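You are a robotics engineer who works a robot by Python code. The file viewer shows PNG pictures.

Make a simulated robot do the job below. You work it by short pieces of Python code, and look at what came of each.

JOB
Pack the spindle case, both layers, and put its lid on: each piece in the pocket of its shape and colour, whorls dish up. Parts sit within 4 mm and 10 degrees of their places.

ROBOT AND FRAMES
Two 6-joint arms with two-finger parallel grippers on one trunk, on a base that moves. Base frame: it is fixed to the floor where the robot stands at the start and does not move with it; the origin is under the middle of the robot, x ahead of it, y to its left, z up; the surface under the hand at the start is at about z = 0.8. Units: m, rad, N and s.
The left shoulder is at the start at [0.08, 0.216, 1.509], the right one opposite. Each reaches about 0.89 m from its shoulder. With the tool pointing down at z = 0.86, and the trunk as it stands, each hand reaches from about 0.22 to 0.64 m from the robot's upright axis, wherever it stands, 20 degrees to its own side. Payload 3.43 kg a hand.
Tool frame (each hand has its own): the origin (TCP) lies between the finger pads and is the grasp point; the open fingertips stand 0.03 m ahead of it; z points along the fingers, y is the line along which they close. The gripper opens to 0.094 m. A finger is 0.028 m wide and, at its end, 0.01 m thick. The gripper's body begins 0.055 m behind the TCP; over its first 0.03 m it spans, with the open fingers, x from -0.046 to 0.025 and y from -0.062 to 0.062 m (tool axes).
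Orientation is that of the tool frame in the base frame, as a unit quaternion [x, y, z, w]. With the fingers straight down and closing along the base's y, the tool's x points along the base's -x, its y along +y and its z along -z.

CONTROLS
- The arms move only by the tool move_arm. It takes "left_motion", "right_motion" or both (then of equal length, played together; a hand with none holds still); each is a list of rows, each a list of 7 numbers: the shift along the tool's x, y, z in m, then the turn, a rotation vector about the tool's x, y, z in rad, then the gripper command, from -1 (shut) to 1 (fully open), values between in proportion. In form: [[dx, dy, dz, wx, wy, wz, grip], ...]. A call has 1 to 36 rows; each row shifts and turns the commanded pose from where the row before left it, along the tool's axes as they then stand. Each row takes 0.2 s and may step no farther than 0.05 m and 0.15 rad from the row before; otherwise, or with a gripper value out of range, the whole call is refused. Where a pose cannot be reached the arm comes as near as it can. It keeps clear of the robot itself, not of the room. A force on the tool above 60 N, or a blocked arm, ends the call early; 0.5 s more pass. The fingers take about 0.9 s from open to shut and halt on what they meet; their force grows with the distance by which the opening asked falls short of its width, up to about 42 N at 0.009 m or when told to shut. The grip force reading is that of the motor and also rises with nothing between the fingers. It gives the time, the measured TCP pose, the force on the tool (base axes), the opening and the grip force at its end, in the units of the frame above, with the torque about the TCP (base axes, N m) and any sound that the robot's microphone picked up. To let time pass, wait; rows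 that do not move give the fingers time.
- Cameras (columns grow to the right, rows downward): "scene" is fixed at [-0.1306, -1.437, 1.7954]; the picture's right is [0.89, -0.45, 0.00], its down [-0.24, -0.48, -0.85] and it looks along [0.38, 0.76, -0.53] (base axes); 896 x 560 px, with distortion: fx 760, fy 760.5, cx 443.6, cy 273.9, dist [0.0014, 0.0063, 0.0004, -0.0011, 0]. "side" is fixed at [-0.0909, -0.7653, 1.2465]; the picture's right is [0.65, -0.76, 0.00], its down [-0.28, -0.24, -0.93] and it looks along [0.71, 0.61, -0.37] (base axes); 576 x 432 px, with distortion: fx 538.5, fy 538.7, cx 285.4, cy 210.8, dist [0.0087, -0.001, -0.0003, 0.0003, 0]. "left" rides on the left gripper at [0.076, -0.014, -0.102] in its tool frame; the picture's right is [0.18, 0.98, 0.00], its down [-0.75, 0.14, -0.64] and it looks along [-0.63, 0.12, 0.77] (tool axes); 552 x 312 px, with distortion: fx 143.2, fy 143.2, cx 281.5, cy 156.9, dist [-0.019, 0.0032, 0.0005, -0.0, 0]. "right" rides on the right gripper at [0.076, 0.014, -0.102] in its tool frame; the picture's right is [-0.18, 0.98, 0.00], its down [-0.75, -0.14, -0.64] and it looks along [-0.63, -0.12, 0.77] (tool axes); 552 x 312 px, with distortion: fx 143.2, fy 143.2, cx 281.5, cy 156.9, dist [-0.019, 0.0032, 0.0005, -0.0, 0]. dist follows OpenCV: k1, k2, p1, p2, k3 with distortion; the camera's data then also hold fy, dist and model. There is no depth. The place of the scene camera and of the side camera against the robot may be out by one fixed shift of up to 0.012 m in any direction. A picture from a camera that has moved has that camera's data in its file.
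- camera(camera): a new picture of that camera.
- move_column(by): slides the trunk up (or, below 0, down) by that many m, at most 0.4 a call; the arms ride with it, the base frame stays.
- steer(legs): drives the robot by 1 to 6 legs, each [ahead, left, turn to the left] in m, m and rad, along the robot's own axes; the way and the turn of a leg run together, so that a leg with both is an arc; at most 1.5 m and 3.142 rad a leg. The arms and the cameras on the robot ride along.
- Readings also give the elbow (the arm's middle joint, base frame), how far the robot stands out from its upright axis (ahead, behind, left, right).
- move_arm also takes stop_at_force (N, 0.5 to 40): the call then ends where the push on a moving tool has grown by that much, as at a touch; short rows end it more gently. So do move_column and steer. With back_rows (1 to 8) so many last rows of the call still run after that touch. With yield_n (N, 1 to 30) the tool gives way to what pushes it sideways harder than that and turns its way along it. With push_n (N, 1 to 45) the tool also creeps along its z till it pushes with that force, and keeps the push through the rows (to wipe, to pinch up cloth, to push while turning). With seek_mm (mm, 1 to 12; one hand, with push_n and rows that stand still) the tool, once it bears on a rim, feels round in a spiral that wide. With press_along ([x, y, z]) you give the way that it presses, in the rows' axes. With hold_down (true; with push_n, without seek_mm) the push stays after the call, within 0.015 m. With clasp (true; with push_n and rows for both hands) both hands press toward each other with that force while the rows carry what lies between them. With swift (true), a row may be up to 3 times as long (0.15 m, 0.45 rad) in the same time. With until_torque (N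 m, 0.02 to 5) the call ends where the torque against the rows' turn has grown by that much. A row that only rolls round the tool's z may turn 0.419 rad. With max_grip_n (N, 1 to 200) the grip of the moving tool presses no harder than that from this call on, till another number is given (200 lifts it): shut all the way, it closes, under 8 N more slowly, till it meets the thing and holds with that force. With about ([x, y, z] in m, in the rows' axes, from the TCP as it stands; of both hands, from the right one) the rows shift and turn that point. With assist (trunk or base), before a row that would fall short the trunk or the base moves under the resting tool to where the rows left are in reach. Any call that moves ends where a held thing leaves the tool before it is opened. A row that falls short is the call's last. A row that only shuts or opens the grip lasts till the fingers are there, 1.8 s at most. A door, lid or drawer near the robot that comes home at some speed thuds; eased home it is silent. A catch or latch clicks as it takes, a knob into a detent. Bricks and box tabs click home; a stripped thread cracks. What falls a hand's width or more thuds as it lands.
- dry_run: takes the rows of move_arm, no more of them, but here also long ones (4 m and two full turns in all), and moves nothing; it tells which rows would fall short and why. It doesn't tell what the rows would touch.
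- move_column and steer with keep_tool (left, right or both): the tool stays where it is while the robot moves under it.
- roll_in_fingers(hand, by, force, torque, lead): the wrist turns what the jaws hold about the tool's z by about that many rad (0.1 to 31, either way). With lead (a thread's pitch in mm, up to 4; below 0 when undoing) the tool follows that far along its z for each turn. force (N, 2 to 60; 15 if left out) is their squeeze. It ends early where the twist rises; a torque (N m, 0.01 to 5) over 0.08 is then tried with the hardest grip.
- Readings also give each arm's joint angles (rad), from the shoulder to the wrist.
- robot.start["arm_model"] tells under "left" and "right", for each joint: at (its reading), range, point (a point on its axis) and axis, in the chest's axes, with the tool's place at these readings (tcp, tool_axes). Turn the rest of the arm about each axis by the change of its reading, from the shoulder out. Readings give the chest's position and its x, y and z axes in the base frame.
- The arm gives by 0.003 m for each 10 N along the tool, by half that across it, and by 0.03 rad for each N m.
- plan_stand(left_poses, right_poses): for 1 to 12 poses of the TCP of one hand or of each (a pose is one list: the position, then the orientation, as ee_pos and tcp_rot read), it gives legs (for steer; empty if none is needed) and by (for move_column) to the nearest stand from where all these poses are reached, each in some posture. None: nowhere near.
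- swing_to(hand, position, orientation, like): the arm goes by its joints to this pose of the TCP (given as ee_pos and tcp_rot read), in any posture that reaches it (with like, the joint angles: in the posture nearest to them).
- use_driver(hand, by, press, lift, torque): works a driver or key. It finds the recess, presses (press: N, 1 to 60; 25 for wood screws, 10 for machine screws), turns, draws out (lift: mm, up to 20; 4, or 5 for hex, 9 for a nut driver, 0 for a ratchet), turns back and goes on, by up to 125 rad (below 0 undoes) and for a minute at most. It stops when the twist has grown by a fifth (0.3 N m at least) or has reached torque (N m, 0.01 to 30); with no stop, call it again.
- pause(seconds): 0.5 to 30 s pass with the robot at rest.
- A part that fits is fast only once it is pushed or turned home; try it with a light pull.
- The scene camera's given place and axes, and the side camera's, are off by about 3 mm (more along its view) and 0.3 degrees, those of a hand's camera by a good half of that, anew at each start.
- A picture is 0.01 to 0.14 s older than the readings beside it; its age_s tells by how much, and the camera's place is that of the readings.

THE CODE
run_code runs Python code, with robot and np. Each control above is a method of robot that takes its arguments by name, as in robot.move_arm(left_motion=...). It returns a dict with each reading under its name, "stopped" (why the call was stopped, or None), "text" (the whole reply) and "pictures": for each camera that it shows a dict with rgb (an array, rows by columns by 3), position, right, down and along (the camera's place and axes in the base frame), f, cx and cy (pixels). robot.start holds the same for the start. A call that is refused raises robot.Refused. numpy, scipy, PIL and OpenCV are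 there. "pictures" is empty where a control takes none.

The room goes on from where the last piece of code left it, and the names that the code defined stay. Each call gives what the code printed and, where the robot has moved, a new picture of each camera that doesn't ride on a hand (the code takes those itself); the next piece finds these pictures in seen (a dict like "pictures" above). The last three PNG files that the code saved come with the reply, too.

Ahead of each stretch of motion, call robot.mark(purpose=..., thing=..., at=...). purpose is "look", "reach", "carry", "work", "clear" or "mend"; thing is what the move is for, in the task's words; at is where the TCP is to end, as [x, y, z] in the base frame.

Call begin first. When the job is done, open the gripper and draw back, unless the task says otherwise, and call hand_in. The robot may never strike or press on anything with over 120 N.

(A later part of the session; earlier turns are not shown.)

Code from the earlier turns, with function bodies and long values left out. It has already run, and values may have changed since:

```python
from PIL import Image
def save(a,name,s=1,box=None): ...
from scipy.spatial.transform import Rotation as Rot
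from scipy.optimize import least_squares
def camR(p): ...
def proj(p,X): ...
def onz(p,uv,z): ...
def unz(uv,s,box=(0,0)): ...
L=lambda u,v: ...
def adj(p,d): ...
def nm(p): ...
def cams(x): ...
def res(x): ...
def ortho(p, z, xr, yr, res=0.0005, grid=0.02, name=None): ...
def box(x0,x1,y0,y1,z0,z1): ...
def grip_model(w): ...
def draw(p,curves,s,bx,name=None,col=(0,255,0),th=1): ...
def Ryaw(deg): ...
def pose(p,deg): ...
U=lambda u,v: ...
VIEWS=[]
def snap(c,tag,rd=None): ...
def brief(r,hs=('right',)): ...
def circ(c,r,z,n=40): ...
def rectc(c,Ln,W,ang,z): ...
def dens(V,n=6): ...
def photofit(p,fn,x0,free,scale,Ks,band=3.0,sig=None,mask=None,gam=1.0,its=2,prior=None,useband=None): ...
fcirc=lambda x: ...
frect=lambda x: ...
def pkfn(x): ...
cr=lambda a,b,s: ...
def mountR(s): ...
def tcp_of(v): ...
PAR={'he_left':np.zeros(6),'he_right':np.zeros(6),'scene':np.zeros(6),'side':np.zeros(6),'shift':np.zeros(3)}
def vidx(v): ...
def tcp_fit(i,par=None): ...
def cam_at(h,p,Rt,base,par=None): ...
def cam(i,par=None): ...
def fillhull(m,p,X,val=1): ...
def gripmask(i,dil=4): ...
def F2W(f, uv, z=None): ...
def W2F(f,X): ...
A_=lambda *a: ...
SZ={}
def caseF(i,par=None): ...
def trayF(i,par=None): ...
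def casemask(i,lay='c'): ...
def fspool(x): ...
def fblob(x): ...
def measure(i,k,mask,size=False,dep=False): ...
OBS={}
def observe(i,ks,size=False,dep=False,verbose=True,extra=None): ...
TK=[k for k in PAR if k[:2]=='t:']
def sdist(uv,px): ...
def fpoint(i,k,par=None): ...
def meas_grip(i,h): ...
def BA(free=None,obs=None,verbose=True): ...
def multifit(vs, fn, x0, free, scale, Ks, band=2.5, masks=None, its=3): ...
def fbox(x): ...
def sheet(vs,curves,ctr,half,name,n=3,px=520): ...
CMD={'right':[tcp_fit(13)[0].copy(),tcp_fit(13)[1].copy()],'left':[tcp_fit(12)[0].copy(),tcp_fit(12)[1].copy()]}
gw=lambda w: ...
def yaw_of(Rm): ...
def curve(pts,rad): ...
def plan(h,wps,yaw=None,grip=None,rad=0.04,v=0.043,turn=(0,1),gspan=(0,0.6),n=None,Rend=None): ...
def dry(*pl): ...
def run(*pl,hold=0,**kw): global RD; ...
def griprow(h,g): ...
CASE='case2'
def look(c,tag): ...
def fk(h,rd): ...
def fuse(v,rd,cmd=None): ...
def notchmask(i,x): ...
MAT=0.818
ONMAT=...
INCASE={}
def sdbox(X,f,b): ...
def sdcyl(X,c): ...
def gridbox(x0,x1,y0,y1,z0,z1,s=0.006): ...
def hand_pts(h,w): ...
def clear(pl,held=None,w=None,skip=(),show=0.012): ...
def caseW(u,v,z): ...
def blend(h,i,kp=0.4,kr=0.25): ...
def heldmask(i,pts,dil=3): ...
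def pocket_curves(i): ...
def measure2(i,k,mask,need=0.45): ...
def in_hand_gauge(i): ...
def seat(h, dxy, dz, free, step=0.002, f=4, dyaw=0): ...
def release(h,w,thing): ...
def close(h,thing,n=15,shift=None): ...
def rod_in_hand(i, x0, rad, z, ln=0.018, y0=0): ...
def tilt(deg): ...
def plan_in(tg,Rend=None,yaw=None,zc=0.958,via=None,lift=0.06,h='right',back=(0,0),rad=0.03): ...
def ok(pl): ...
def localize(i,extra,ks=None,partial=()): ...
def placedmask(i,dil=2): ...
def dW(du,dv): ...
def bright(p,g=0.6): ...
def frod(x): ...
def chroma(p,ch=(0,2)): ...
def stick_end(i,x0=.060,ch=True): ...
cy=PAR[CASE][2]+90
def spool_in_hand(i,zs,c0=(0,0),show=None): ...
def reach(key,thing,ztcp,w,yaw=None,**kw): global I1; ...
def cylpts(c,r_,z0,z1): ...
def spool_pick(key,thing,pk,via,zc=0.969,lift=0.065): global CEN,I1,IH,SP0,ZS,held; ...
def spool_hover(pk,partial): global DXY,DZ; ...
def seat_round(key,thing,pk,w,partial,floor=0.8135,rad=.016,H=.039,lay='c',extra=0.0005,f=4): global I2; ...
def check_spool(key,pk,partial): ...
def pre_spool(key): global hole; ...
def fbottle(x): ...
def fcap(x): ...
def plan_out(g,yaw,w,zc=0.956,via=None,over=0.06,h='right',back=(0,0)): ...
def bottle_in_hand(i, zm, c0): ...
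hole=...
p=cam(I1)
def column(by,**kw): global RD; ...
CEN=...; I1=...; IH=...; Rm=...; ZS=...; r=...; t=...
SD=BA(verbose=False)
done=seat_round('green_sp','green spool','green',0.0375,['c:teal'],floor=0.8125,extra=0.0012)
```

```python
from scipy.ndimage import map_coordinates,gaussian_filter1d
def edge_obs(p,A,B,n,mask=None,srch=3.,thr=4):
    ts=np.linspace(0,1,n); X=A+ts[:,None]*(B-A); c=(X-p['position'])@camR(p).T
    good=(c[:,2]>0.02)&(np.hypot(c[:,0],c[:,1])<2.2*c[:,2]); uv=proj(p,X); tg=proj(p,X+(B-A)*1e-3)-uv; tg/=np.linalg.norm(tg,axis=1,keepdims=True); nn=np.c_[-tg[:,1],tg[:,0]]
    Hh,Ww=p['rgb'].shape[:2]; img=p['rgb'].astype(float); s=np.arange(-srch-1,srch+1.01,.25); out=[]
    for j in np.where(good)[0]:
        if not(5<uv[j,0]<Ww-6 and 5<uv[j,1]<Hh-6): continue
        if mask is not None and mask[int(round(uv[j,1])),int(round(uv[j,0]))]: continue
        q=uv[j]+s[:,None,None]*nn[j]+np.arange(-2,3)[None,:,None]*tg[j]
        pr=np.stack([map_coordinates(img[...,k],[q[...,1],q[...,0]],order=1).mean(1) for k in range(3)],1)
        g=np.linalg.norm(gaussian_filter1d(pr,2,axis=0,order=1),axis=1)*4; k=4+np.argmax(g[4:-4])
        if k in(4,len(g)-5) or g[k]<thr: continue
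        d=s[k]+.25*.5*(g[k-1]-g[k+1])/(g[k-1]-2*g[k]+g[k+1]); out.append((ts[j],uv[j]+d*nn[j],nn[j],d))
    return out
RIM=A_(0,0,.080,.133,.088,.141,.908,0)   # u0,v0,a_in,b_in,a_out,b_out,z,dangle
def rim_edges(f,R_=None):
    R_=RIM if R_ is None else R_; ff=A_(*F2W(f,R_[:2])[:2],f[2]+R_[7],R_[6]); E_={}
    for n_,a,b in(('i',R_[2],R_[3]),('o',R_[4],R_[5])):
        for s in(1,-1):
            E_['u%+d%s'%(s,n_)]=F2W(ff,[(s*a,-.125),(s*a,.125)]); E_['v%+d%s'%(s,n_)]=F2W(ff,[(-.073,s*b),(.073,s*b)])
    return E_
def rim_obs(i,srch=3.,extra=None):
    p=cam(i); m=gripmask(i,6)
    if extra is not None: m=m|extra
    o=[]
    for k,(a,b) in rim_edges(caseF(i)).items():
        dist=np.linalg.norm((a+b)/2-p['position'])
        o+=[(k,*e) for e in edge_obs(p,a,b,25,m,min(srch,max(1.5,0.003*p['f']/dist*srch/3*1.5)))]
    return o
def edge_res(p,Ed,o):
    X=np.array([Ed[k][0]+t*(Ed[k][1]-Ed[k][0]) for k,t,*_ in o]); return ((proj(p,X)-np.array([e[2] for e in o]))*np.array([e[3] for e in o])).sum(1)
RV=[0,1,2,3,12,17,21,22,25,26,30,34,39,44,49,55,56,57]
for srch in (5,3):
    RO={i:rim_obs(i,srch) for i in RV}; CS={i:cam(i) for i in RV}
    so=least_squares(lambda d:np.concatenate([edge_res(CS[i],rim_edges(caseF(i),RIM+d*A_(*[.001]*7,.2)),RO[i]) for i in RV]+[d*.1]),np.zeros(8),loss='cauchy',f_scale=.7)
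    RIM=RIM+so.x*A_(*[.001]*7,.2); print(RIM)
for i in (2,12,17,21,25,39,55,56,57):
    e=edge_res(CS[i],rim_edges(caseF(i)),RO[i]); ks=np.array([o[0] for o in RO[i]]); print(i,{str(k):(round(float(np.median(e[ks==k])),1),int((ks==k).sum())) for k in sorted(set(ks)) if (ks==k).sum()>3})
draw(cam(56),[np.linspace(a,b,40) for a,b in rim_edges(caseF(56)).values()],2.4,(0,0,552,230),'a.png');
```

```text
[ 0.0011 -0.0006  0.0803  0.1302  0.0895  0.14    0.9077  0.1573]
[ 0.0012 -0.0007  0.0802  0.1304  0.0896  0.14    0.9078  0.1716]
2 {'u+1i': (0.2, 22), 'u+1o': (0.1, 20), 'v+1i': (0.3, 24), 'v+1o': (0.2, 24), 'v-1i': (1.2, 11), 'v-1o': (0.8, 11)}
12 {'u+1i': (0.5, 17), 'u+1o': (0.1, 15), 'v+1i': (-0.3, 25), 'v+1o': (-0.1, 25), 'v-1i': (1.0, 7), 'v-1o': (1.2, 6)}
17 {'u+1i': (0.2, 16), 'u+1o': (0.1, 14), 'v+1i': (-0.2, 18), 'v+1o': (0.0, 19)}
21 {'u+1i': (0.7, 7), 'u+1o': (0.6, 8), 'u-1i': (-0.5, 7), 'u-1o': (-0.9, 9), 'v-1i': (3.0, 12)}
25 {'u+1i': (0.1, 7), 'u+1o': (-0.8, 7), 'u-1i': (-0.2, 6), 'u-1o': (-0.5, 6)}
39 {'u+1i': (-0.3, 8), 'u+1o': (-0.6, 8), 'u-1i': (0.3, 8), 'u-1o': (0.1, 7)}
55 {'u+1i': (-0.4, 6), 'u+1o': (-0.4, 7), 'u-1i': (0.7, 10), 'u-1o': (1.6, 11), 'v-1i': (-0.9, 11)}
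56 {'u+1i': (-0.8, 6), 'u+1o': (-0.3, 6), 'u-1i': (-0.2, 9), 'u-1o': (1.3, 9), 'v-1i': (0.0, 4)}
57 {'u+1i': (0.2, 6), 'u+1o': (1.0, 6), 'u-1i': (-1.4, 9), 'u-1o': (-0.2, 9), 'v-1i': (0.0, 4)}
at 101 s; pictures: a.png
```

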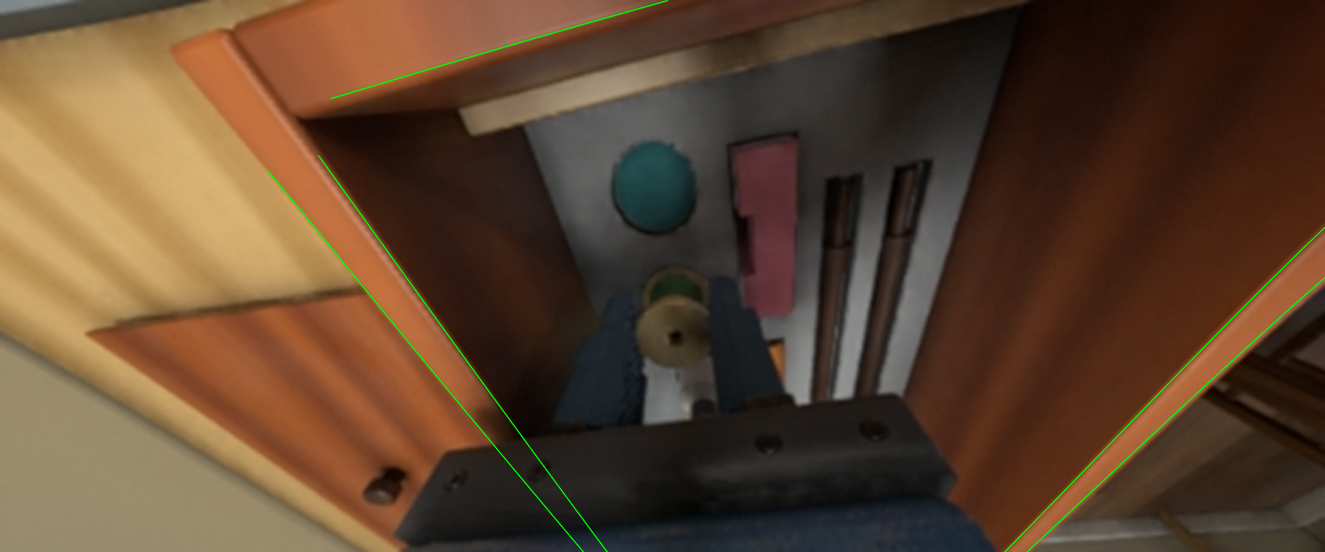

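```python
CIN=(0.0805,0.130)
ONMAT['standN']=(.5615,-.2995,.011,.840)
def rim_localize(i,extra=None,feats=True):
    v='v%d'%i; PAR.setdefault(v,np.zeros(6)); ob=[k for k in OBS if k[0]==i]
    for srch in(5,2.5):
        o=rim_obs(i,srch,extra); Ed=rim_edges(caseF(i))
        def f(d):
            par=dict(PAR); par[v]=d*.001; p=cam(i,par); e=edge_res(p,Ed,o)/1.5
            pts=[(proj(p,fpoint(i,k))[0]-OBS[(i,k)][0])/OBS[(i,k)][1] for _,k in ob]
            return np.concatenate([e,d/A_(.5,.5,.5,1.2,1.2,1.2)]+pts)
        so=least_squares(f,PAR[v]*1000,loss='soft_l1'); PAR[v]=so.x*.001
    e=edge_res(cam(i),Ed,o); ks=np.array([q[0] for q in o])
    print('rim corr',so.x.round(1),{str(k):(round(float(np.median(e[ks==k])),1),int((ks==k).sum())) for k in sorted(set(ks)) if (ks==k).sum()>2})
if reach('teal_sp','teal spool',0.8625,0.044,yaw=105,over=0.095,zc=0.961) and pre_spool('teal_sp'):
    if spool_pick('teal_sp','teal spool','teal',None,zc=0.970,lift=0.108):
        rim_localize(IH); t,Rm=tcp_fit(IH); X=t+Rm@CEN; P_=fpoint(IH,'c:teal')
        DXY=P_[:2]-X[:2]; DZ=X[2]-0.8135; print('to go',W2F(caseF(IH),P_)-W2F(caseF(IH),X),'down',DZ)
        draw(bright(cam(IH),.7),[np.linspace(a,b,40) for a,b in rim_edges(caseF(IH)).values()]+[t+circ(CEN,.016,ZS+.001)@Rm.T,pocket_curves(IH)[7],pocket_curves(IH)[8]],3,(80,0,480,200),'a.png')
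```

```text
rows 11 clearance mm: {'hand-farwall': (4.7, 0), 'hand-teal_sp': (6.0, 9), 'hand-standN': (2.6, 9), 'hand-green_sp': (2.2, 0)}
t=103.2 right stop=None p=[ 0.5305 -0.2803  0.8616] err mm [ 2.5 -0.3 -0.9] rot mrad [ 4. -1. -1.] F=[-0.5, 0.6, 1.0] w=0.0445 g=0.2 chestz=1.4203
expected [-0.0009  0.0029  0.0046]
hole [-1.9  0.9  3.8] top [-1.2  0.7 16.2] bottom [-2.2  1.7 16. ]
t=105.1 right stop=None p=[ 0.5303 -0.281   0.8624] err mm [ 1.4 -1.   0.2] rot mrad [ 2.  4. -1.] F=[-0.6, 0.0, 0.8] w=0.0314 g=12.2 chestz=1.4203
ZS 0.004722126472916033 0.004852566879583575
hole [-1.1  0.8  3.7] top [-0.5  0.2 16.3] bottom [-1.6  1.3 16. ]
rows 11 clearance mm: {'hand-farwall': (8.1, 10), 'hand-standN': (2.0, 0), 'held-insert': (6.5, 10), 'held-standN': (11.3, 0)}
t=107.8 right stop=None p=[ 0.4704 -0.1557  0.8685] err mm [-4.5 -0.  -0.7] rot mrad [ 1. -4. -3.] F=[0.3, -0.2, -0.1] w=0.0314 g=12.8 chestz=1.4203
rim corr [ 0.3 -0.3  0.4  0.1  0.1 -0.4] {'u-1i': (-0.6, 9), 'u-1o': (0.4, 10), 'v-1i': (-0.1, 18), 'v-1o': (0.0, 20)}
to go [0.0036 0.0007] down 0.012641678350654662
at 108 s; pictures: scene, side, a.png
```

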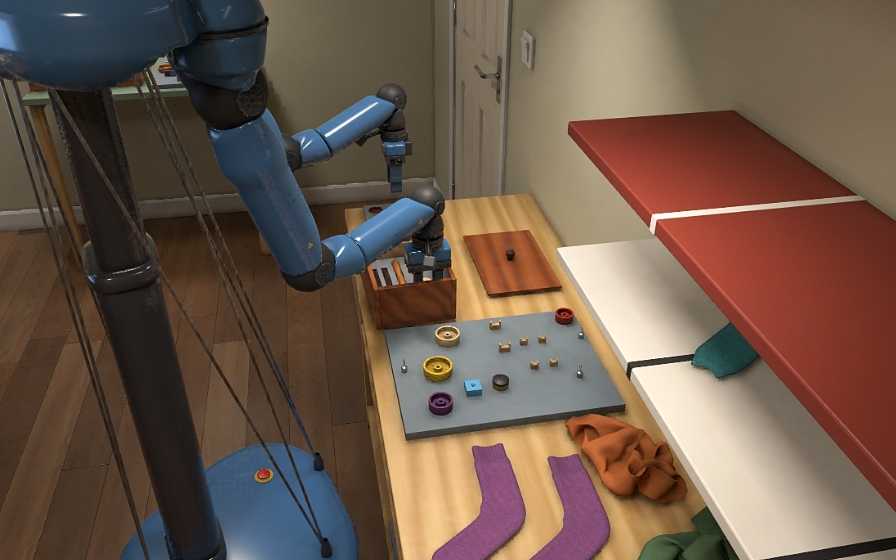

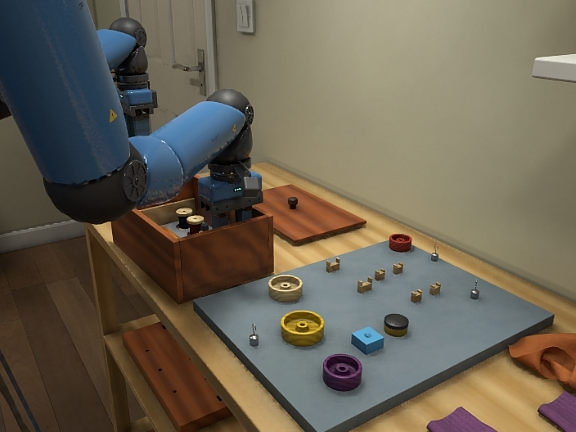

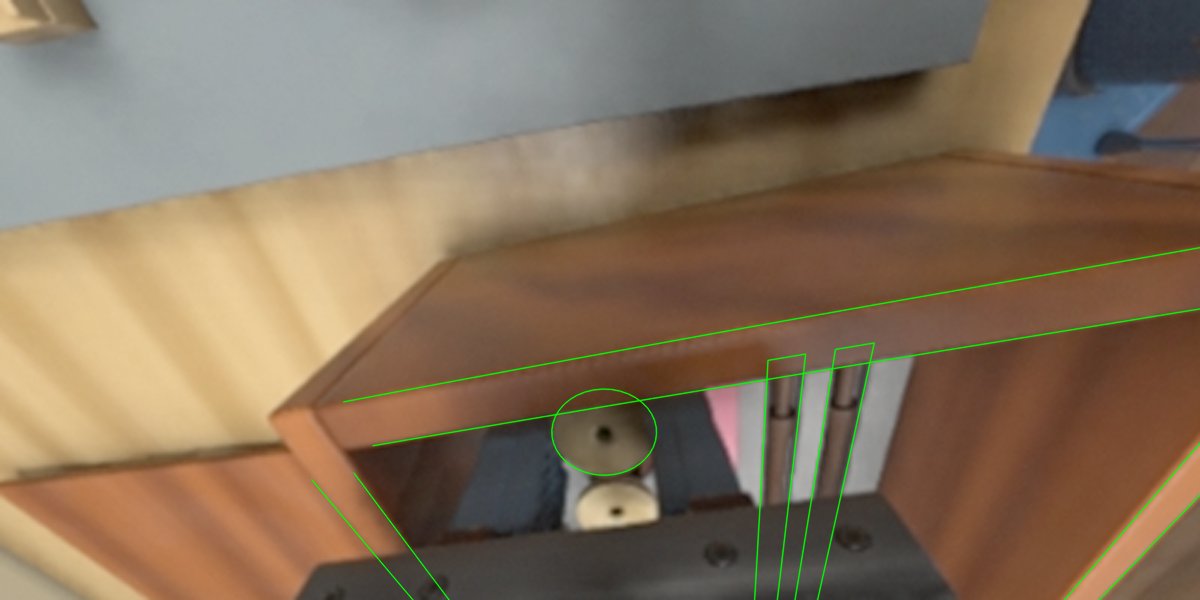

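```python
pq=plan('right',[CMD['right'][0]+A_(*DXY*0.85,-0.003)],n=2); run(pq); IH=look('right','teal_hover2')
rim_localize(IH); t,Rm=tcp_fit(IH); X=t+Rm@CEN
DXY=P_[:2]-X[:2]; DZ=X[2]-0.8135; print('to go',W2F(caseF(IH),P_)-W2F(caseF(IH),X),'down',DZ)
if np.linalg.norm(DXY)<0.0025:
    r=seat('right',DXY,DZ+.0012,0.002); I2=look('right','teal_seat'); rim_localize(I2); t,Rm=tcp_fit(I2); X=t+Rm@CEN
    print('bottom',X[2],W2F(caseF(I2),X)-PAR['c:teal'])
    draw(bright(cam(I2),.7),[t+circ(CEN,.016,ZS+.001)@Rm.T],4,(220,110,350,190),'a.png')
```

```text
t=108.5 right stop=None p=[ 0.4757 -0.1555  0.8667] err mm [2.1 0.2 0.9] rot mrad [ 1. -1. -3.] F=[-0.3, 0.3, 0.0] w=0.0314 g=12.5 chestz=1.4203
rim corr [-0.  -0.8 -0.2  0.1 -0.  -0.2] {'u-1i': (-0.3, 9), 'u-1o': (0.3, 10), 'v-1i': (-0.1, 17), 'v-1o': (0.3, 18)}
to go [-0.0008  0.0003] down 0.009188942169666148
t=110.7 right stop=stopped in row 7 (right hand): the force on the tool changed by as much as was asked; the commanded pose now lies on the row's line, as far along as the tool got p=[ 0.4758 -0.1571  0.8581] err mm [ 2.9 -1.9  2.7] rot mrad [ 2. -2. -3.] F=[-0.5, 0.3, 0.5] w=0.0314 g=12.1 chestz=1.4203
rim corr [-0.3 -0.3 -0.2  0.2  0.2 -0.6] {'u-1i': (-0.5, 8), 'u-1o': (0.4, 8), 'v-1i': (-0.1, 16), 'v-1o': (0.8, 16)}
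bottom 0.8136983792434935 [ 0.0013 -0.0006]
at 111 s; pictures: scene, side, a.png
```

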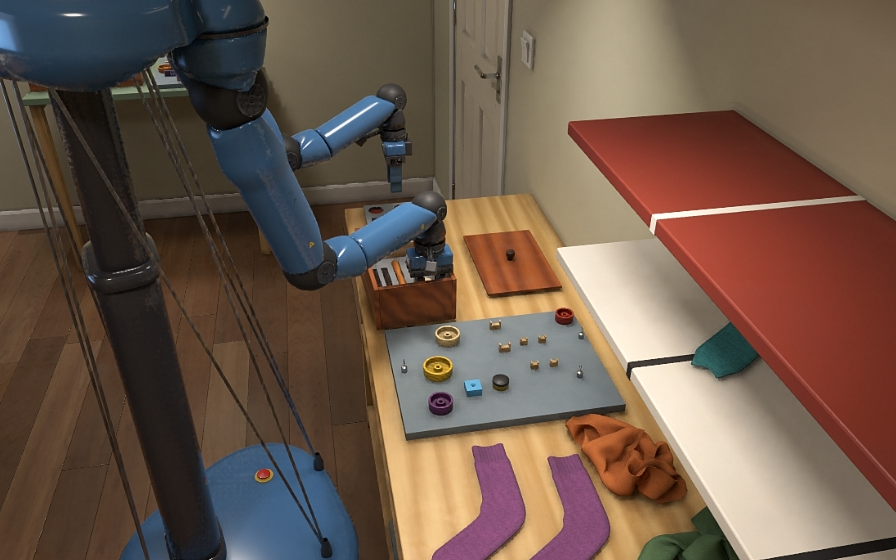

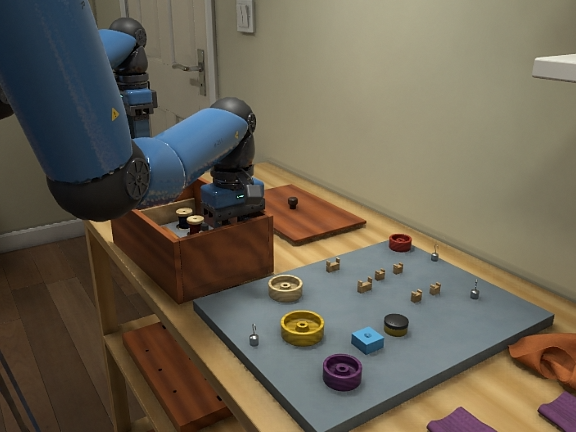

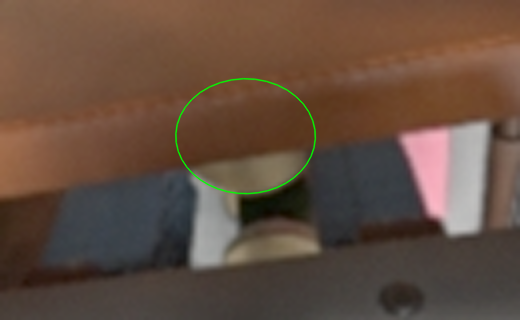

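```python
CMD['right'][0]=tcp_fit(I2)[0].copy()
release('right',0.037,'teal spool'); Pw=fpoint(I2,'c:teal'); INCASE['teal_sp']=(Pw[0],Pw[1],.016,.852)
pq=plan('right',[CMD['right'][0]*[1,1,0]+[0,0,0.964]]); robot.mark(purpose='clear',thing='teal spool',at=pq['p'].round(4).tolist()); run(pq)
i=look('right','lower_done'); blend('right',i,.3,.2); rim_localize(i); isd=look('side','lower_done'); isc=look('scene','lower_done'); JP2=look('left','lower_done')
tops=[circ(fpoint(i,'c:'+k),.016,.8515) for k in('blue','red','green','teal')]+[circ(fpoint(i,'c:white'),.007,.8555)]
a=draw(bright(cam(i),.8),tops,4,(200,70,400,190)); b=draw(cam(JP2),tops,4,(0,0,200,120))
save(np.hstack([a,b]),'a.png')
# tray outline
def tray_edges(f,T):
    ff=A_(*F2W(f,T[:2])[:2],f[2]+T[4],f[3]); E_={}
    for s in(1,-1):
        E_['v%+d'%s]=F2W(ff,[(-T[2]+.005,s*T[3]),(T[2]-.005,s*T[3])])
    E_['u-1']=F2W(ff,[(-T[2],-T[3]+.005),(-T[2],T[3]-.005)]); E_['u+1a']=F2W(ff,[(T[2],-T[3]+.005),(T[2],-.025)]); E_['u+1b']=F2W(ff,[(T[2],.025),(T[2],T[3]-.005)])
    return E_
observe(JP2,TK,verbose=False); SD=BA(verbose=False); print(PAR['tray0'],PAR['zt'],SD['zt'])
f=trayF(17); print([W2F(f,onz(cam(17),unz(u,2.5),f[3])) for u in((504,56),(953,160),(834,373),(536,321),(678,341),(718,347),(681,333))])
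fk_=lambda x:[np.vstack([circ(x,x[2]*.8,x[3]),circ(x,x[2],x[3]-.002),circ(x,x[2],x[3]-.009),circ(x,.006,.814)])]
KN=multifit([2,4,12,17,JP2,14],fk_,[.561,.228,.01,.838],[0,1,2,3],[.001]*4,[12,8],band=2,its=4); print(KN,W2F(f,KN))
sheet([12,JP2,14],[circ(KN,KN[2]*.8,KN[3]),circ(KN,KN[2],KN[3]-.009),circ(KN,.006,.814)],A_(*KN[:2],.828),0.03,'b.png',px=330)
```

```text
t=111.4 right stop=None p=[ 0.476  -0.1571  0.8576] err mm [ 0.2 -0.4  0.2] rot mrad [ 1. -1. -3.] F=[0.0, 0.3, -1.1] w=0.0369 g=0.1 chestz=1.4203
t=112.7 right stop=None p=[ 0.4749 -0.1562  0.9641] err mm [-0.9  0.5  0.1] rot mrad [ 1. -4. -3.] F=[0.4, -0.1, -0.3] w=0.0369 g=0.1 chestz=1.4203
rim corr [-0.4 -1.9  0.1 -0.1  0.2 -0. ] {'u+1o': (0.2, 3), 'u-1i': (-0.3, 10), 'u-1o': (0.0, 11), 'v-1i': (-0.4, 25), 'v-1o': (0.9, 25)}
[  0.561    0.2301 -15.8927] [0.8129] [0.0005]
[array([-0.0731, -0.1235]), array([-0.0737,  0.1312]), array([0.0884, 0.1256]), array([ 0.0823, -0.1244]), array([ 0.0807, -0.0126]), array([0.0805, 0.0205]), array([ 0.0728, -0.0112])]
[0.5659 0.2324 0.0106 0.8372] [0.0041 0.0035]
at 113 s; pictures: scene, side, a.png, b.png
```

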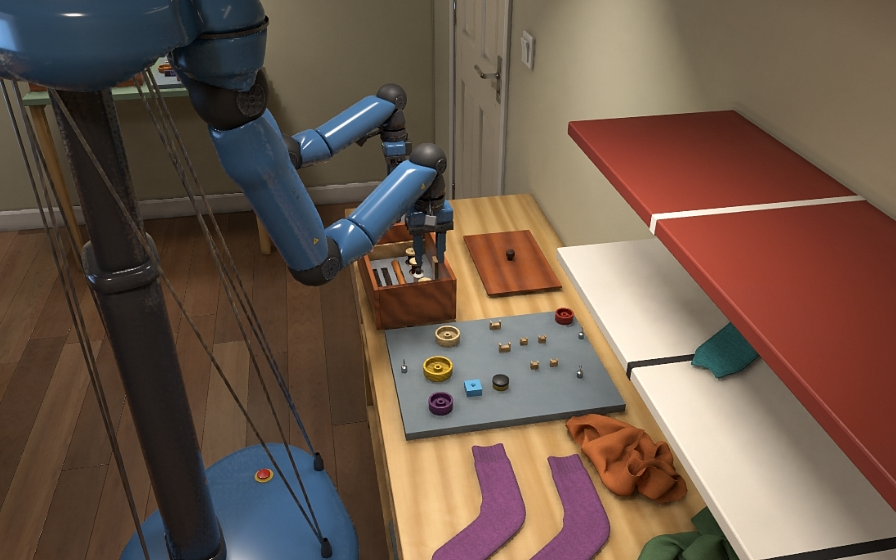

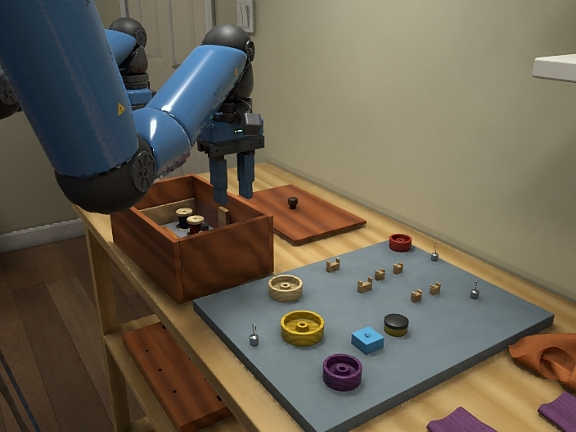

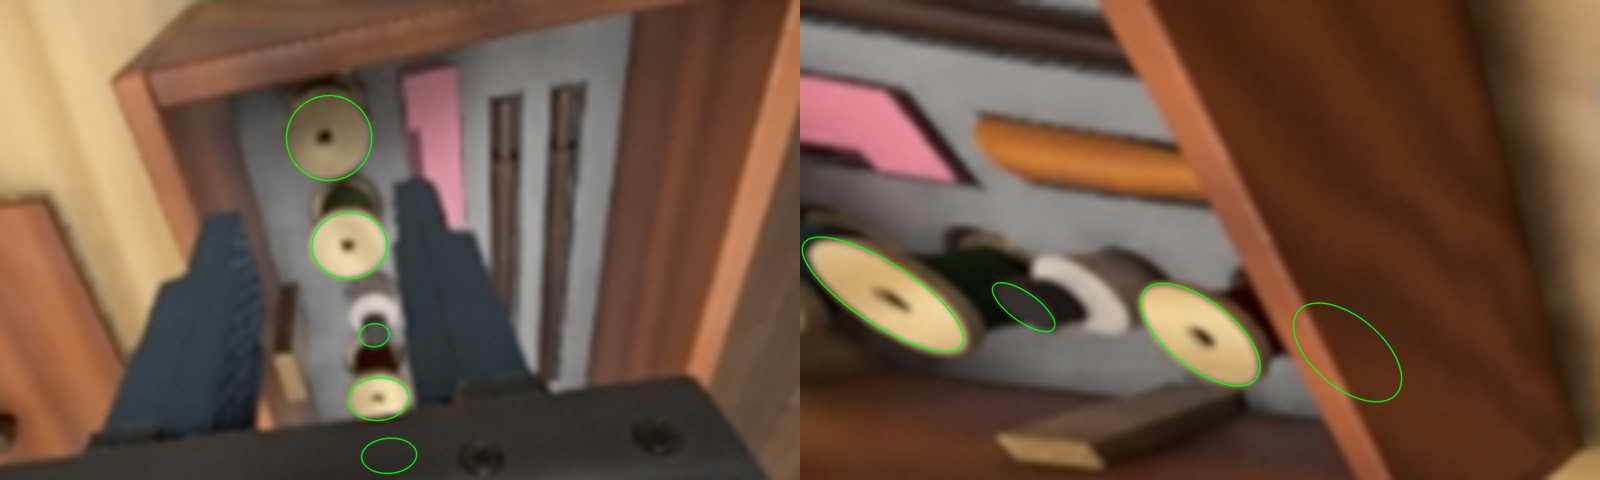

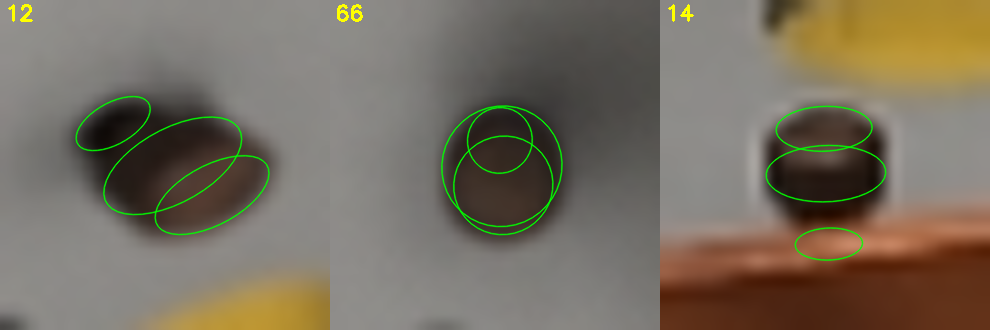

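```python
TO=A_(.0043,.0037,.078,.1275,0)
for srch in(3,2):
    OO={i:[(k,*e) for k,(a,b) in tray_edges(trayF(i),TO).items() for e in edge_obs(cam(i),a,b,20,gripmask(i,5)|casemask(i,'out'),srch)] for i in(2,4,12,17,JP2)}
    so=least_squares(lambda d:np.concatenate([edge_res(cam(i),tray_edges(trayF(i),TO+d*A_(*[.001]*4,.2)),OO[i]) for i in OO]+[d*.1]),np.zeros(5),loss='cauchy',f_scale=.5); TO=TO+so.x*A_(*[.001]*4,.2)
print('tray outline',TO)
for k in TK: print(k,PAR[k]-TO[:2],end='; ')
print()
def fwhorl(x): return [np.vstack([circ(x,x[2],x[3]-.001),circ(x,x[2],MAT+.001)]),circ(x,x[2]-.0005,x[3]),circ(x,x[2]-x[4],x[3])]
WH={}
tg_=lambda *t:[i for i,v in enumerate(VIEWS) if v['tag'] in t and v['cam']=='right']
for k,vs in(('yellow',[0,1,3,5,13]+tg_('gauge_grip')),('purple',[0,1,3,5,13]),('beige',[0,1,3,5,13]+tg_('gauge_grip')),('redw',[0,isd,isc,4,12]+tg_('green_over','green_pre'))):
    c=ONMAT[k]; WH[k]=multifit(vs,fwhorl,[c[0],c[1],c[2],.837,.004],[0,1,2,3,4],[.001]*4+[.0005],[12,8,8,8],band=2,its=3); print(k,WH[k])
ftin=lambda x:[np.vstack([circ(x,x[2]-.001,x[3]),circ(x,x[2],x[3]-.001),circ(x,x[2],x[3]-.006),circ(x,x[2]-.001,MAT)])]
TIN=multifit([0,1,3,5,13],ftin,[.4763,-.4674,.016,.834],[0,1,2,3],[.001]*4,[12,12],band=2,its=3); print('tin',TIN)
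ims=[]
for k in WH:
    x=WH[k]; sheet([isd],[circ(x,x[2],x[3]),circ(x,x[2],MAT)],A_(*x[:2],.828),0.04,'t.png',n=1,px=300); ims.append(np.array(Image.open('t.png')))
x=TIN; sheet([isd],[circ(x,x[2],x[3]),circ(x,x[2],MAT)],A_(*x[:2],.828),0.04,'t.png',n=1,px=300); ims.append(np.array(Image.open('t.png')))
import os; os.remove('t.png'); save(np.hstack(ims),'a.png')
```

```text
tray outline [ 0.0047  0.0041  0.0787  0.1292 -0.122 ]
t:yellow [0.0299 0.0893]; t:redw [-0.0472  0.095 ]; t:purple [ 0.0348 -0.0945]; t:beige [-0.0407 -0.09  ]; t:tin [-0.0483 -0.0252]; t:h1 [0.0444 0.0311]; t:h2 [ 0.0444 -0.0041]; t:h3 [ 0.0444 -0.0387]; t:block [-0.0484  0.0346]; 
yellow [ 0.386  -0.376   0.0294  0.8357  0.0041]
purple [ 0.3459 -0.4703  0.0227  0.8367  0.0035]
beige [ 0.4498 -0.2929  0.0259  0.8397  0.0041]
redw [ 0.7111 -0.3401  0.0197  0.8366  0.0036]
tin [ 0.4764 -0.4672  0.0163  0.8348]
at 113 s; pictures: a.png
```

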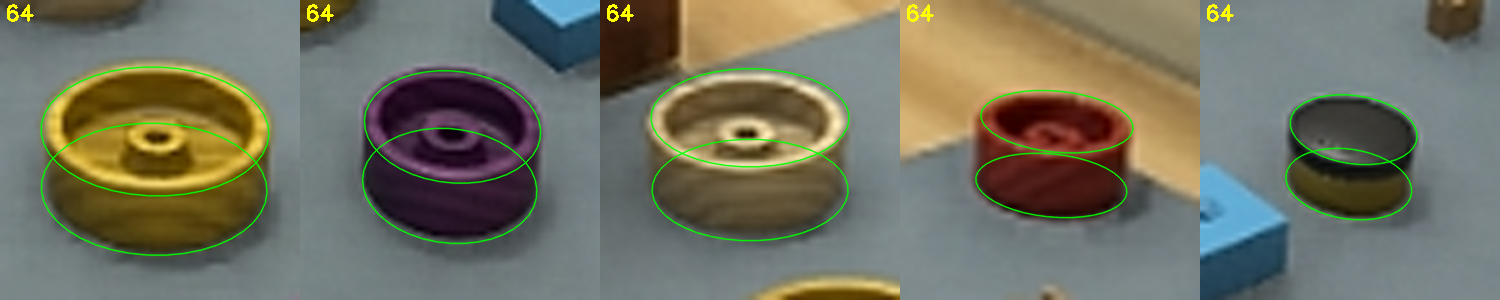

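```python
for k,r_ in(('yellow',.029),('purple',.023),('beige',.026),('redw',.020)): ONMAT[k]=(PAR['p:'+k][0],PAR['p:'+k][1],r_,.838)
ONMAT['redw']=(.7117,-.3396,.02,.838)
SZ.update({'t:yellow':.0297,'t:redw':.0207,'t:purple':.0237,'t:beige':.0267,'t:tin':.0168})
blend('left',JP2,.6,.3)
gl=A_(KN[0],KN[1],0.850); gr=A_(*ONMAT['purple'][:2],0.858)
pr=plan('right',[[0.45,-0.27,0.957],gr+[0,0,0.06],gr],yaw=cy,grip=gw(0.062),rad=[0.06,0.035],gspan=(0.1,0.5)); clear(pr)
pl_=plan('left',[gl+[0,0,0.06],gl],yaw=PAR['tray0'][2],grip=gw(0.040),n=len(pr['rows'])); clear(pl_)
r=robot.dry_run(left_motion=pl_['rows'],right_motion=pr['rows']); print(r['text'])
if 'every row' in r['text']:
    robot.mark(purpose='reach',thing='upper tray',at=gl.round(4).tolist())
    r=run(pr,pl_); I1=look('right','purple_pre'); J1=look('left','tray_pre'); blend('right',I1,.3,.2); blend('left',J1,.3,.2)
    observe(J1,TK); BA(free=['v%d'%J1],obs=[k for k in OBS if k[0]==J1]); t,Rm=tcp_fit(J1); print('knob in tool',Rm.T@(A_(*KN[:2],.838)-t),PAR['v%d'%J1])
    t,Rm=tcp_fit(I1); x=A_(*ONMAT['purple'][:3],.838,.004); o=photofit(cam(I1),fwhorl,x,[0,1,2,4],[.001]*5,[12,8,8,8],band=2.2,mask=gripmask(I1,2),its=3); x=o['x']; print(x,Rm.T@(x[[0,1,3]]-t))
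    a=draw(bright(cam(I1),.8),[circ(x,x[2],x[3]),circ(x,x[2],MAT)],3,(200,50,370,200)); b=draw(cam(J1),[circ(KN,.009,.838)],3,(100,50,460,200)); save(np.hstack([a,b]),'a.png')
```

```text
rows 13 clearance mm: {'hand-purple': (8.0, 11)}
rows 13 clearance mm: {}
every row is in reach
t=115.7 right stop=None p=[ 0.3476 -0.4696  0.8584] err mm [1.9 0.9 0.4] rot mrad [ 0.  3. -1.] F=[-0.8, 0.2, 0.3] w=0.0624 g=0.0 chestz=1.4203
t=115.7 left stop=None p=[0.5665 0.2325 0.8484] err mm [ 0.6  0.1 -1.6] rot mrad [ 4. -1. -2.] F=[0.6, 0.0, 0.4] w=0.0405 g=0.0 chestz=1.4203
68 t:redw d [-0.1 -0.6] size [20.7  6.5] rms 0.019 fr 1.00
68 t:purple d [0.2 1.7] size [23.7  6.5] rms 0.021 fr 1.00
68 t:beige d [0.7 1.9] size [26.7  6.5] rms 0.033 fr 1.00
68 t:tin d [0.4 0.4] size [16.8  6.5] rms 0.027 fr 1.00
68 t:h2 d [-0.5  0.9] size [6.8 6.5] rms 0.016 fr 1.00
68 t:block d [-0.   0.4] size [32.   6.5] rms 0.026 fr 1.00
view 68 left n 6 rms px 0.26 [('t:beige', -0.6, -0.1)]
knob in tool [0.0004 0.0007 0.0124] [-0.0006 -0.0006  0.0013  0.0001  0.0004 -0.0008]
[ 0.3453 -0.4709  0.0223  0.838   0.0036] [0.0018 0.0019 0.0203]
at 116 s; pictures: scene, side, a.png
```

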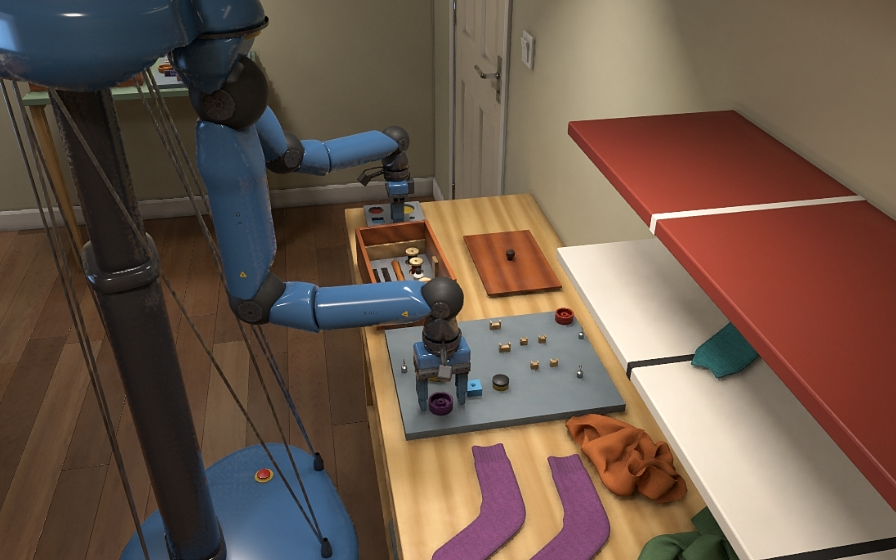

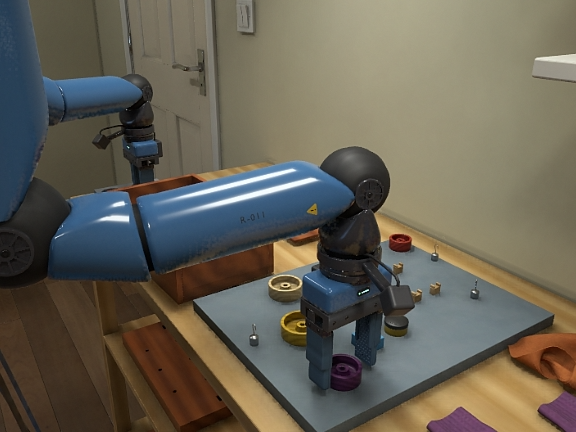

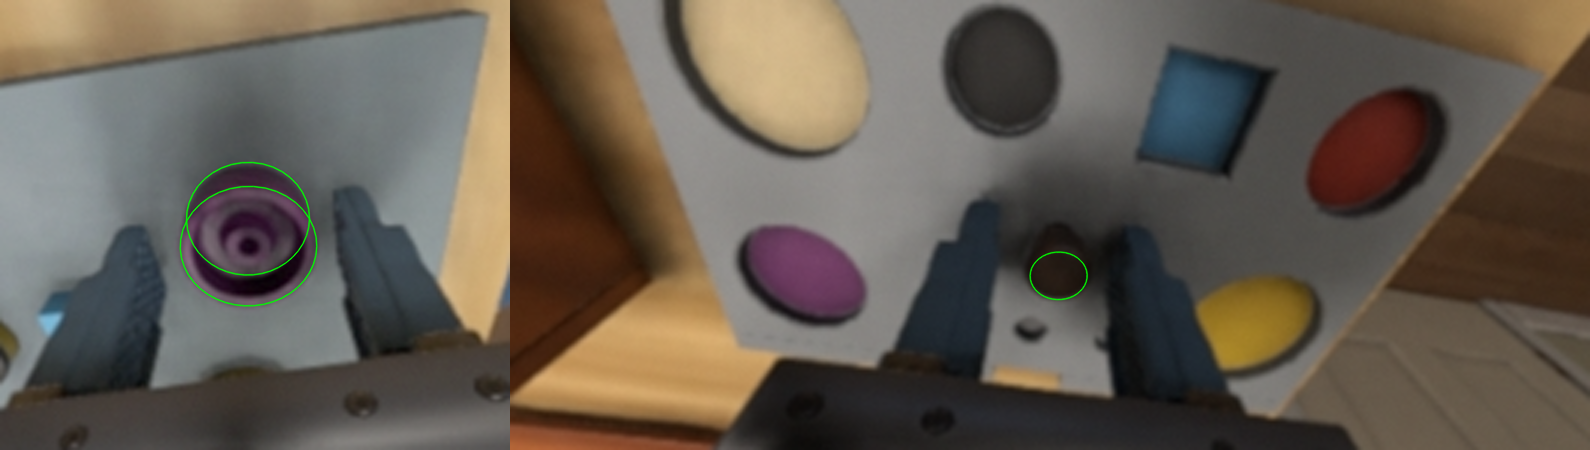

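```python
robot.mark(purpose='reach',thing='upper tray',at=CMD['left'][0].round(4).tolist())
r=run(griprow('left',-1.),griprow('right',-1.),max_grip_n=38)
I1=look('right','purple_grip'); J1=look('left','tray_grip'); blend('right',I1,.4,.15); blend('left',J1,.4,.15)
observe(J1,TK,verbose=False); SD=BA(verbose=False); print(PAR['tray0'],PAR['zt'],PAR['he_left'])
ZMAT_P=(2*tcp_fit(I1)[0][2]+tcp_fit(I1-2)[0][2])/3-MAT
robot.mark(purpose='carry',thing='upper tray',at=caseW(.0012,-.0007,.916).round(4).tolist())
column(0.03); J2=look('left','tray_lift'); print(RD['left_contact_force'],RD['left_torque'],RD['left_width'])
def tray_in_tool(i):
    t,Rm=tcp_fit(i); f=trayF(i); o=A_(*F2W(f,TO[:2])); Rt=Rot.from_euler('z',f[2]+TO[4],degrees=True).as_matrix(); return Rm.T@(o-t),Rm.T@Rt
TT=tray_in_tool(J1); print(TT)
def held_tray_fit(i,TT,ks=('t:redw','t:purple','t:beige','t:tin','t:block','t:h2','t:yellow')):
    t,Rm=tcp_fit(i); p=cam(i); g=gripmask(i); obs=[]
    Rz=Rot.from_euler('z',-TO[4],degrees=True).as_matrix()
    for k in ks:
        c=Rz@A_(*(PAR[k]-TO[:2]),0); W=lambda Q:t+(TT[0]+Q@TT[1].T)@Rm.T
        fn=(lambda x:[W(q) for q in frect([x[0],x[1],0,.032,.032,0,.0065])]) if k=='t:block' else (lambda x:[W(q) for q in fcirc([x[0],x[1],0,SZ[k],.0065])])
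        o=photofit(p,fn,c[:2],[0,1],[.001]*2,[3,1,3],mask=g,its=3)
        if o and o['frac']>.6: obs.append((c,proj(p,W(A_(*o['x'],0)))[0]))
    def f(d): 
        R2=TT[1]@Rot.from_rotvec(d[3:]*.001).as_matrix(); return np.r_[np.concatenate([proj(p,t+Rm@(TT[0]+d[:3]*.001+R2@c))[0]-uv for c,uv in obs])/.25,d/A_(1,.5,1,20,20,20)]
    so=least_squares(f,np.zeros(6)); print('tray moved in hand (mm, mrad)',so.x.round(1),'n',len(obs),'rms',np.sqrt(np.mean(so.fun[:-6]**2))*.25)
    return TT[0]+so.x[:3]*.001,TT[1]@Rot.from_rotvec(so.x[3:]*.001).as_matrix()
held_tray_fit(J1,TT); TT2=held_tray_fit(J2,TT); t,Rm=tcp_fit(J2); print(Rot.from_matrix(Rm@TT2[1]).as_euler('xyz',degrees=True),t+Rm@TT2[0])
```

```text
t=116.8 left stop=None p=[0.5666 0.2325 0.8481] err mm [ 0.4  0.2 -1.6] rot mrad [ 3. -1. -1.] F=[-0.4, 0.1, 0.7] w=0.0211 g=42.0 chestz=1.4203
t=116.8 right stop=None p=[ 0.3477 -0.4716  0.8601] err mm [ 1.4 -1.3  2. ] rot mrad [-3. -3. -1.] F=[0.3, 0.1, 0.5] w=0.0447 g=42.7 chestz=1.4203
[  0.5614   0.2303 -15.932 ] [0.8121] [-0.0003 -0.      0.0012 -0.0009 -0.0015  0.0019]
column None [-0.0027, -0.0987, 1.4506] [0.3482, -0.471, 0.8882] [0.5671, 0.2315, 0.8801] [-0.6, -0.5, -0.2]
[-0.5, 0.2, -1.2] [0.05, 0.07, -0.01] 0.0211
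(array([-0.0003,  0.0006,  0.0373]), array([[-1.    , -0.0008,  0.0026],
       [-0.0008,  1.    ,  0.0042],
       [-0.0026,  0.0042, -1.    ]]))
tray moved in hand (mm, mrad) [ 0.1 -0.  -0.1 -0.8 -0.4  1.1] n 6 rms 0.09080660640061192
tray moved in hand (mm, mrad) [ 0.1 -0.  -0.1 -0.8 -0.6  1. ] n 6 rms 0.10239802027927533
[ -0.0675  -0.0377 -16.0391] [0.5676 0.232  0.8428]
at 118 s; pictures: scene, side
```

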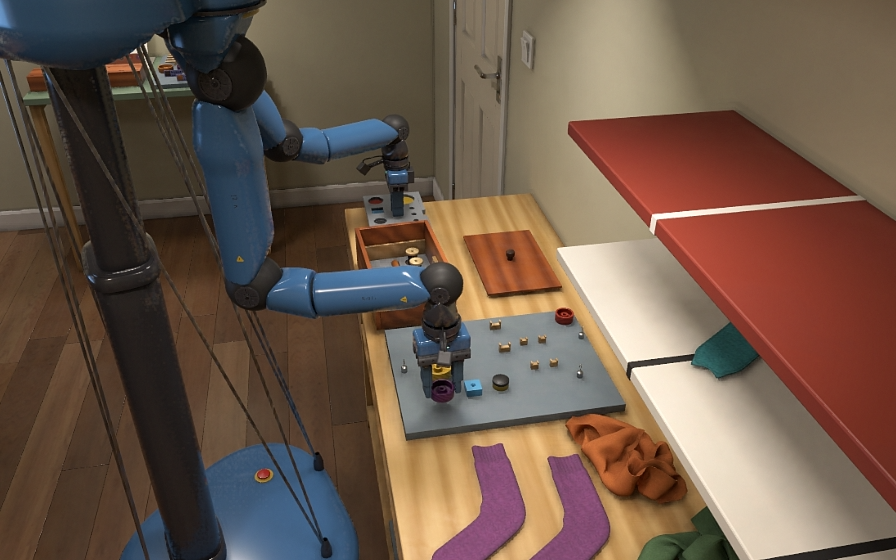

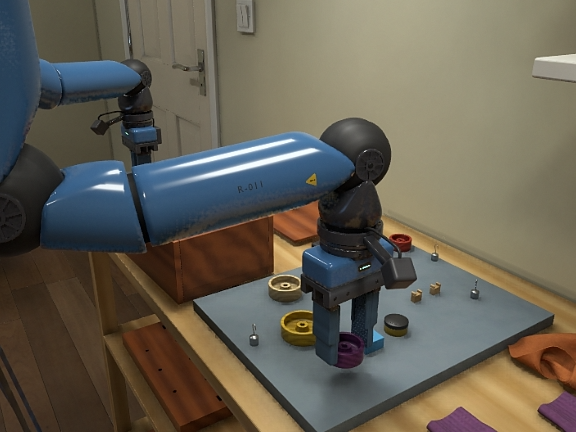

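```python
TT=TT2; blend('left',J2,.3,.15)
ca=PAR[CASE][2]+RIM[7]; Rtray=Rot.from_euler('z',ca,degrees=True).as_matrix(); Rl=Rtray@TT[1].T
tgl=caseW(*RIM[:2],0.908+.007+.012)-Rl@TT[0]; p0=CMD['left'][0]
heldT=TT[0]+gridbox(-.078,.078,-.128,.128,-.012,0,.008)@TT[1].T
pl_=plan('left',[p0*[1,1,0]+[0,0,0.981],tgl*[1,1,0]+[0,0,0.981],tgl],Rend=Rl,rad=[0.025,0.02],turn=(.3,.85),v=0.036); clear(pl_,heldT,w=.022,show=.02)
if ok(pl_):
    run(pl_); JH=look('left','tray_hover'); blend('left',JH,.3,.2)
    TTh=held_tray_fit(JH,TT); hm=heldmask(JH,TTh[0]+gridbox(-.078,.078,-.128,.128,-.012,0,.008)@TTh[1].T,3)
    rim_localize(JH,hm); t,Rm=tcp_fit(JH); X=t+Rm@TTh[0]; eu=Rot.from_matrix(Rm@TTh[1]).as_euler('xyz',degrees=True)
    print('tray centre off',W2F(caseF(JH),X)-RIM[:2],'top z',X[2],'angles',eu-[0,0,ca])
    ol=t+(TTh[0]+dens(rectc((0,0),.156,.256,0,0),30)@TTh[1].T)@Rm.T
    draw(bright(cam(JH),.8),[np.linspace(a,b,40) for a,b in rim_edges(caseF(JH)).values()]+[ol],3,(20,0,552,210),'a.png')
```

```text
rows 15 clearance mm: {'held-farwall': (7.1, 14), 'held-nearwall': (7.8, 14), 'held-leftwall': (7.4, 14), 'held-rightwall': (7.1, 14)}
t=121.2 left stop=None p=[ 0.4579 -0.0563  0.9651] err mm [ 1.7 -0.6  0.9] rot mrad [-3. -0.  2.] F=[-0.2, 0.4, -2.7] w=0.0211 g=41.8 chestz=1.4506
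tray moved in hand (mm, mrad) [-0.2 -0.1  0.1 -0.4 -2.4 -1.2] n 6 rms 0.09069212227994491
rim corr [-0.4  0.1  0.   0.   0.1  0.2] {'u-1o': (-0.2, 17)}
tray centre off [ 0.0009 -0.0004] top z 0.9271391457187291 angles [-0.243  -0.1379  0.0234]
at 121 s; pictures: scene, side, a.png
```

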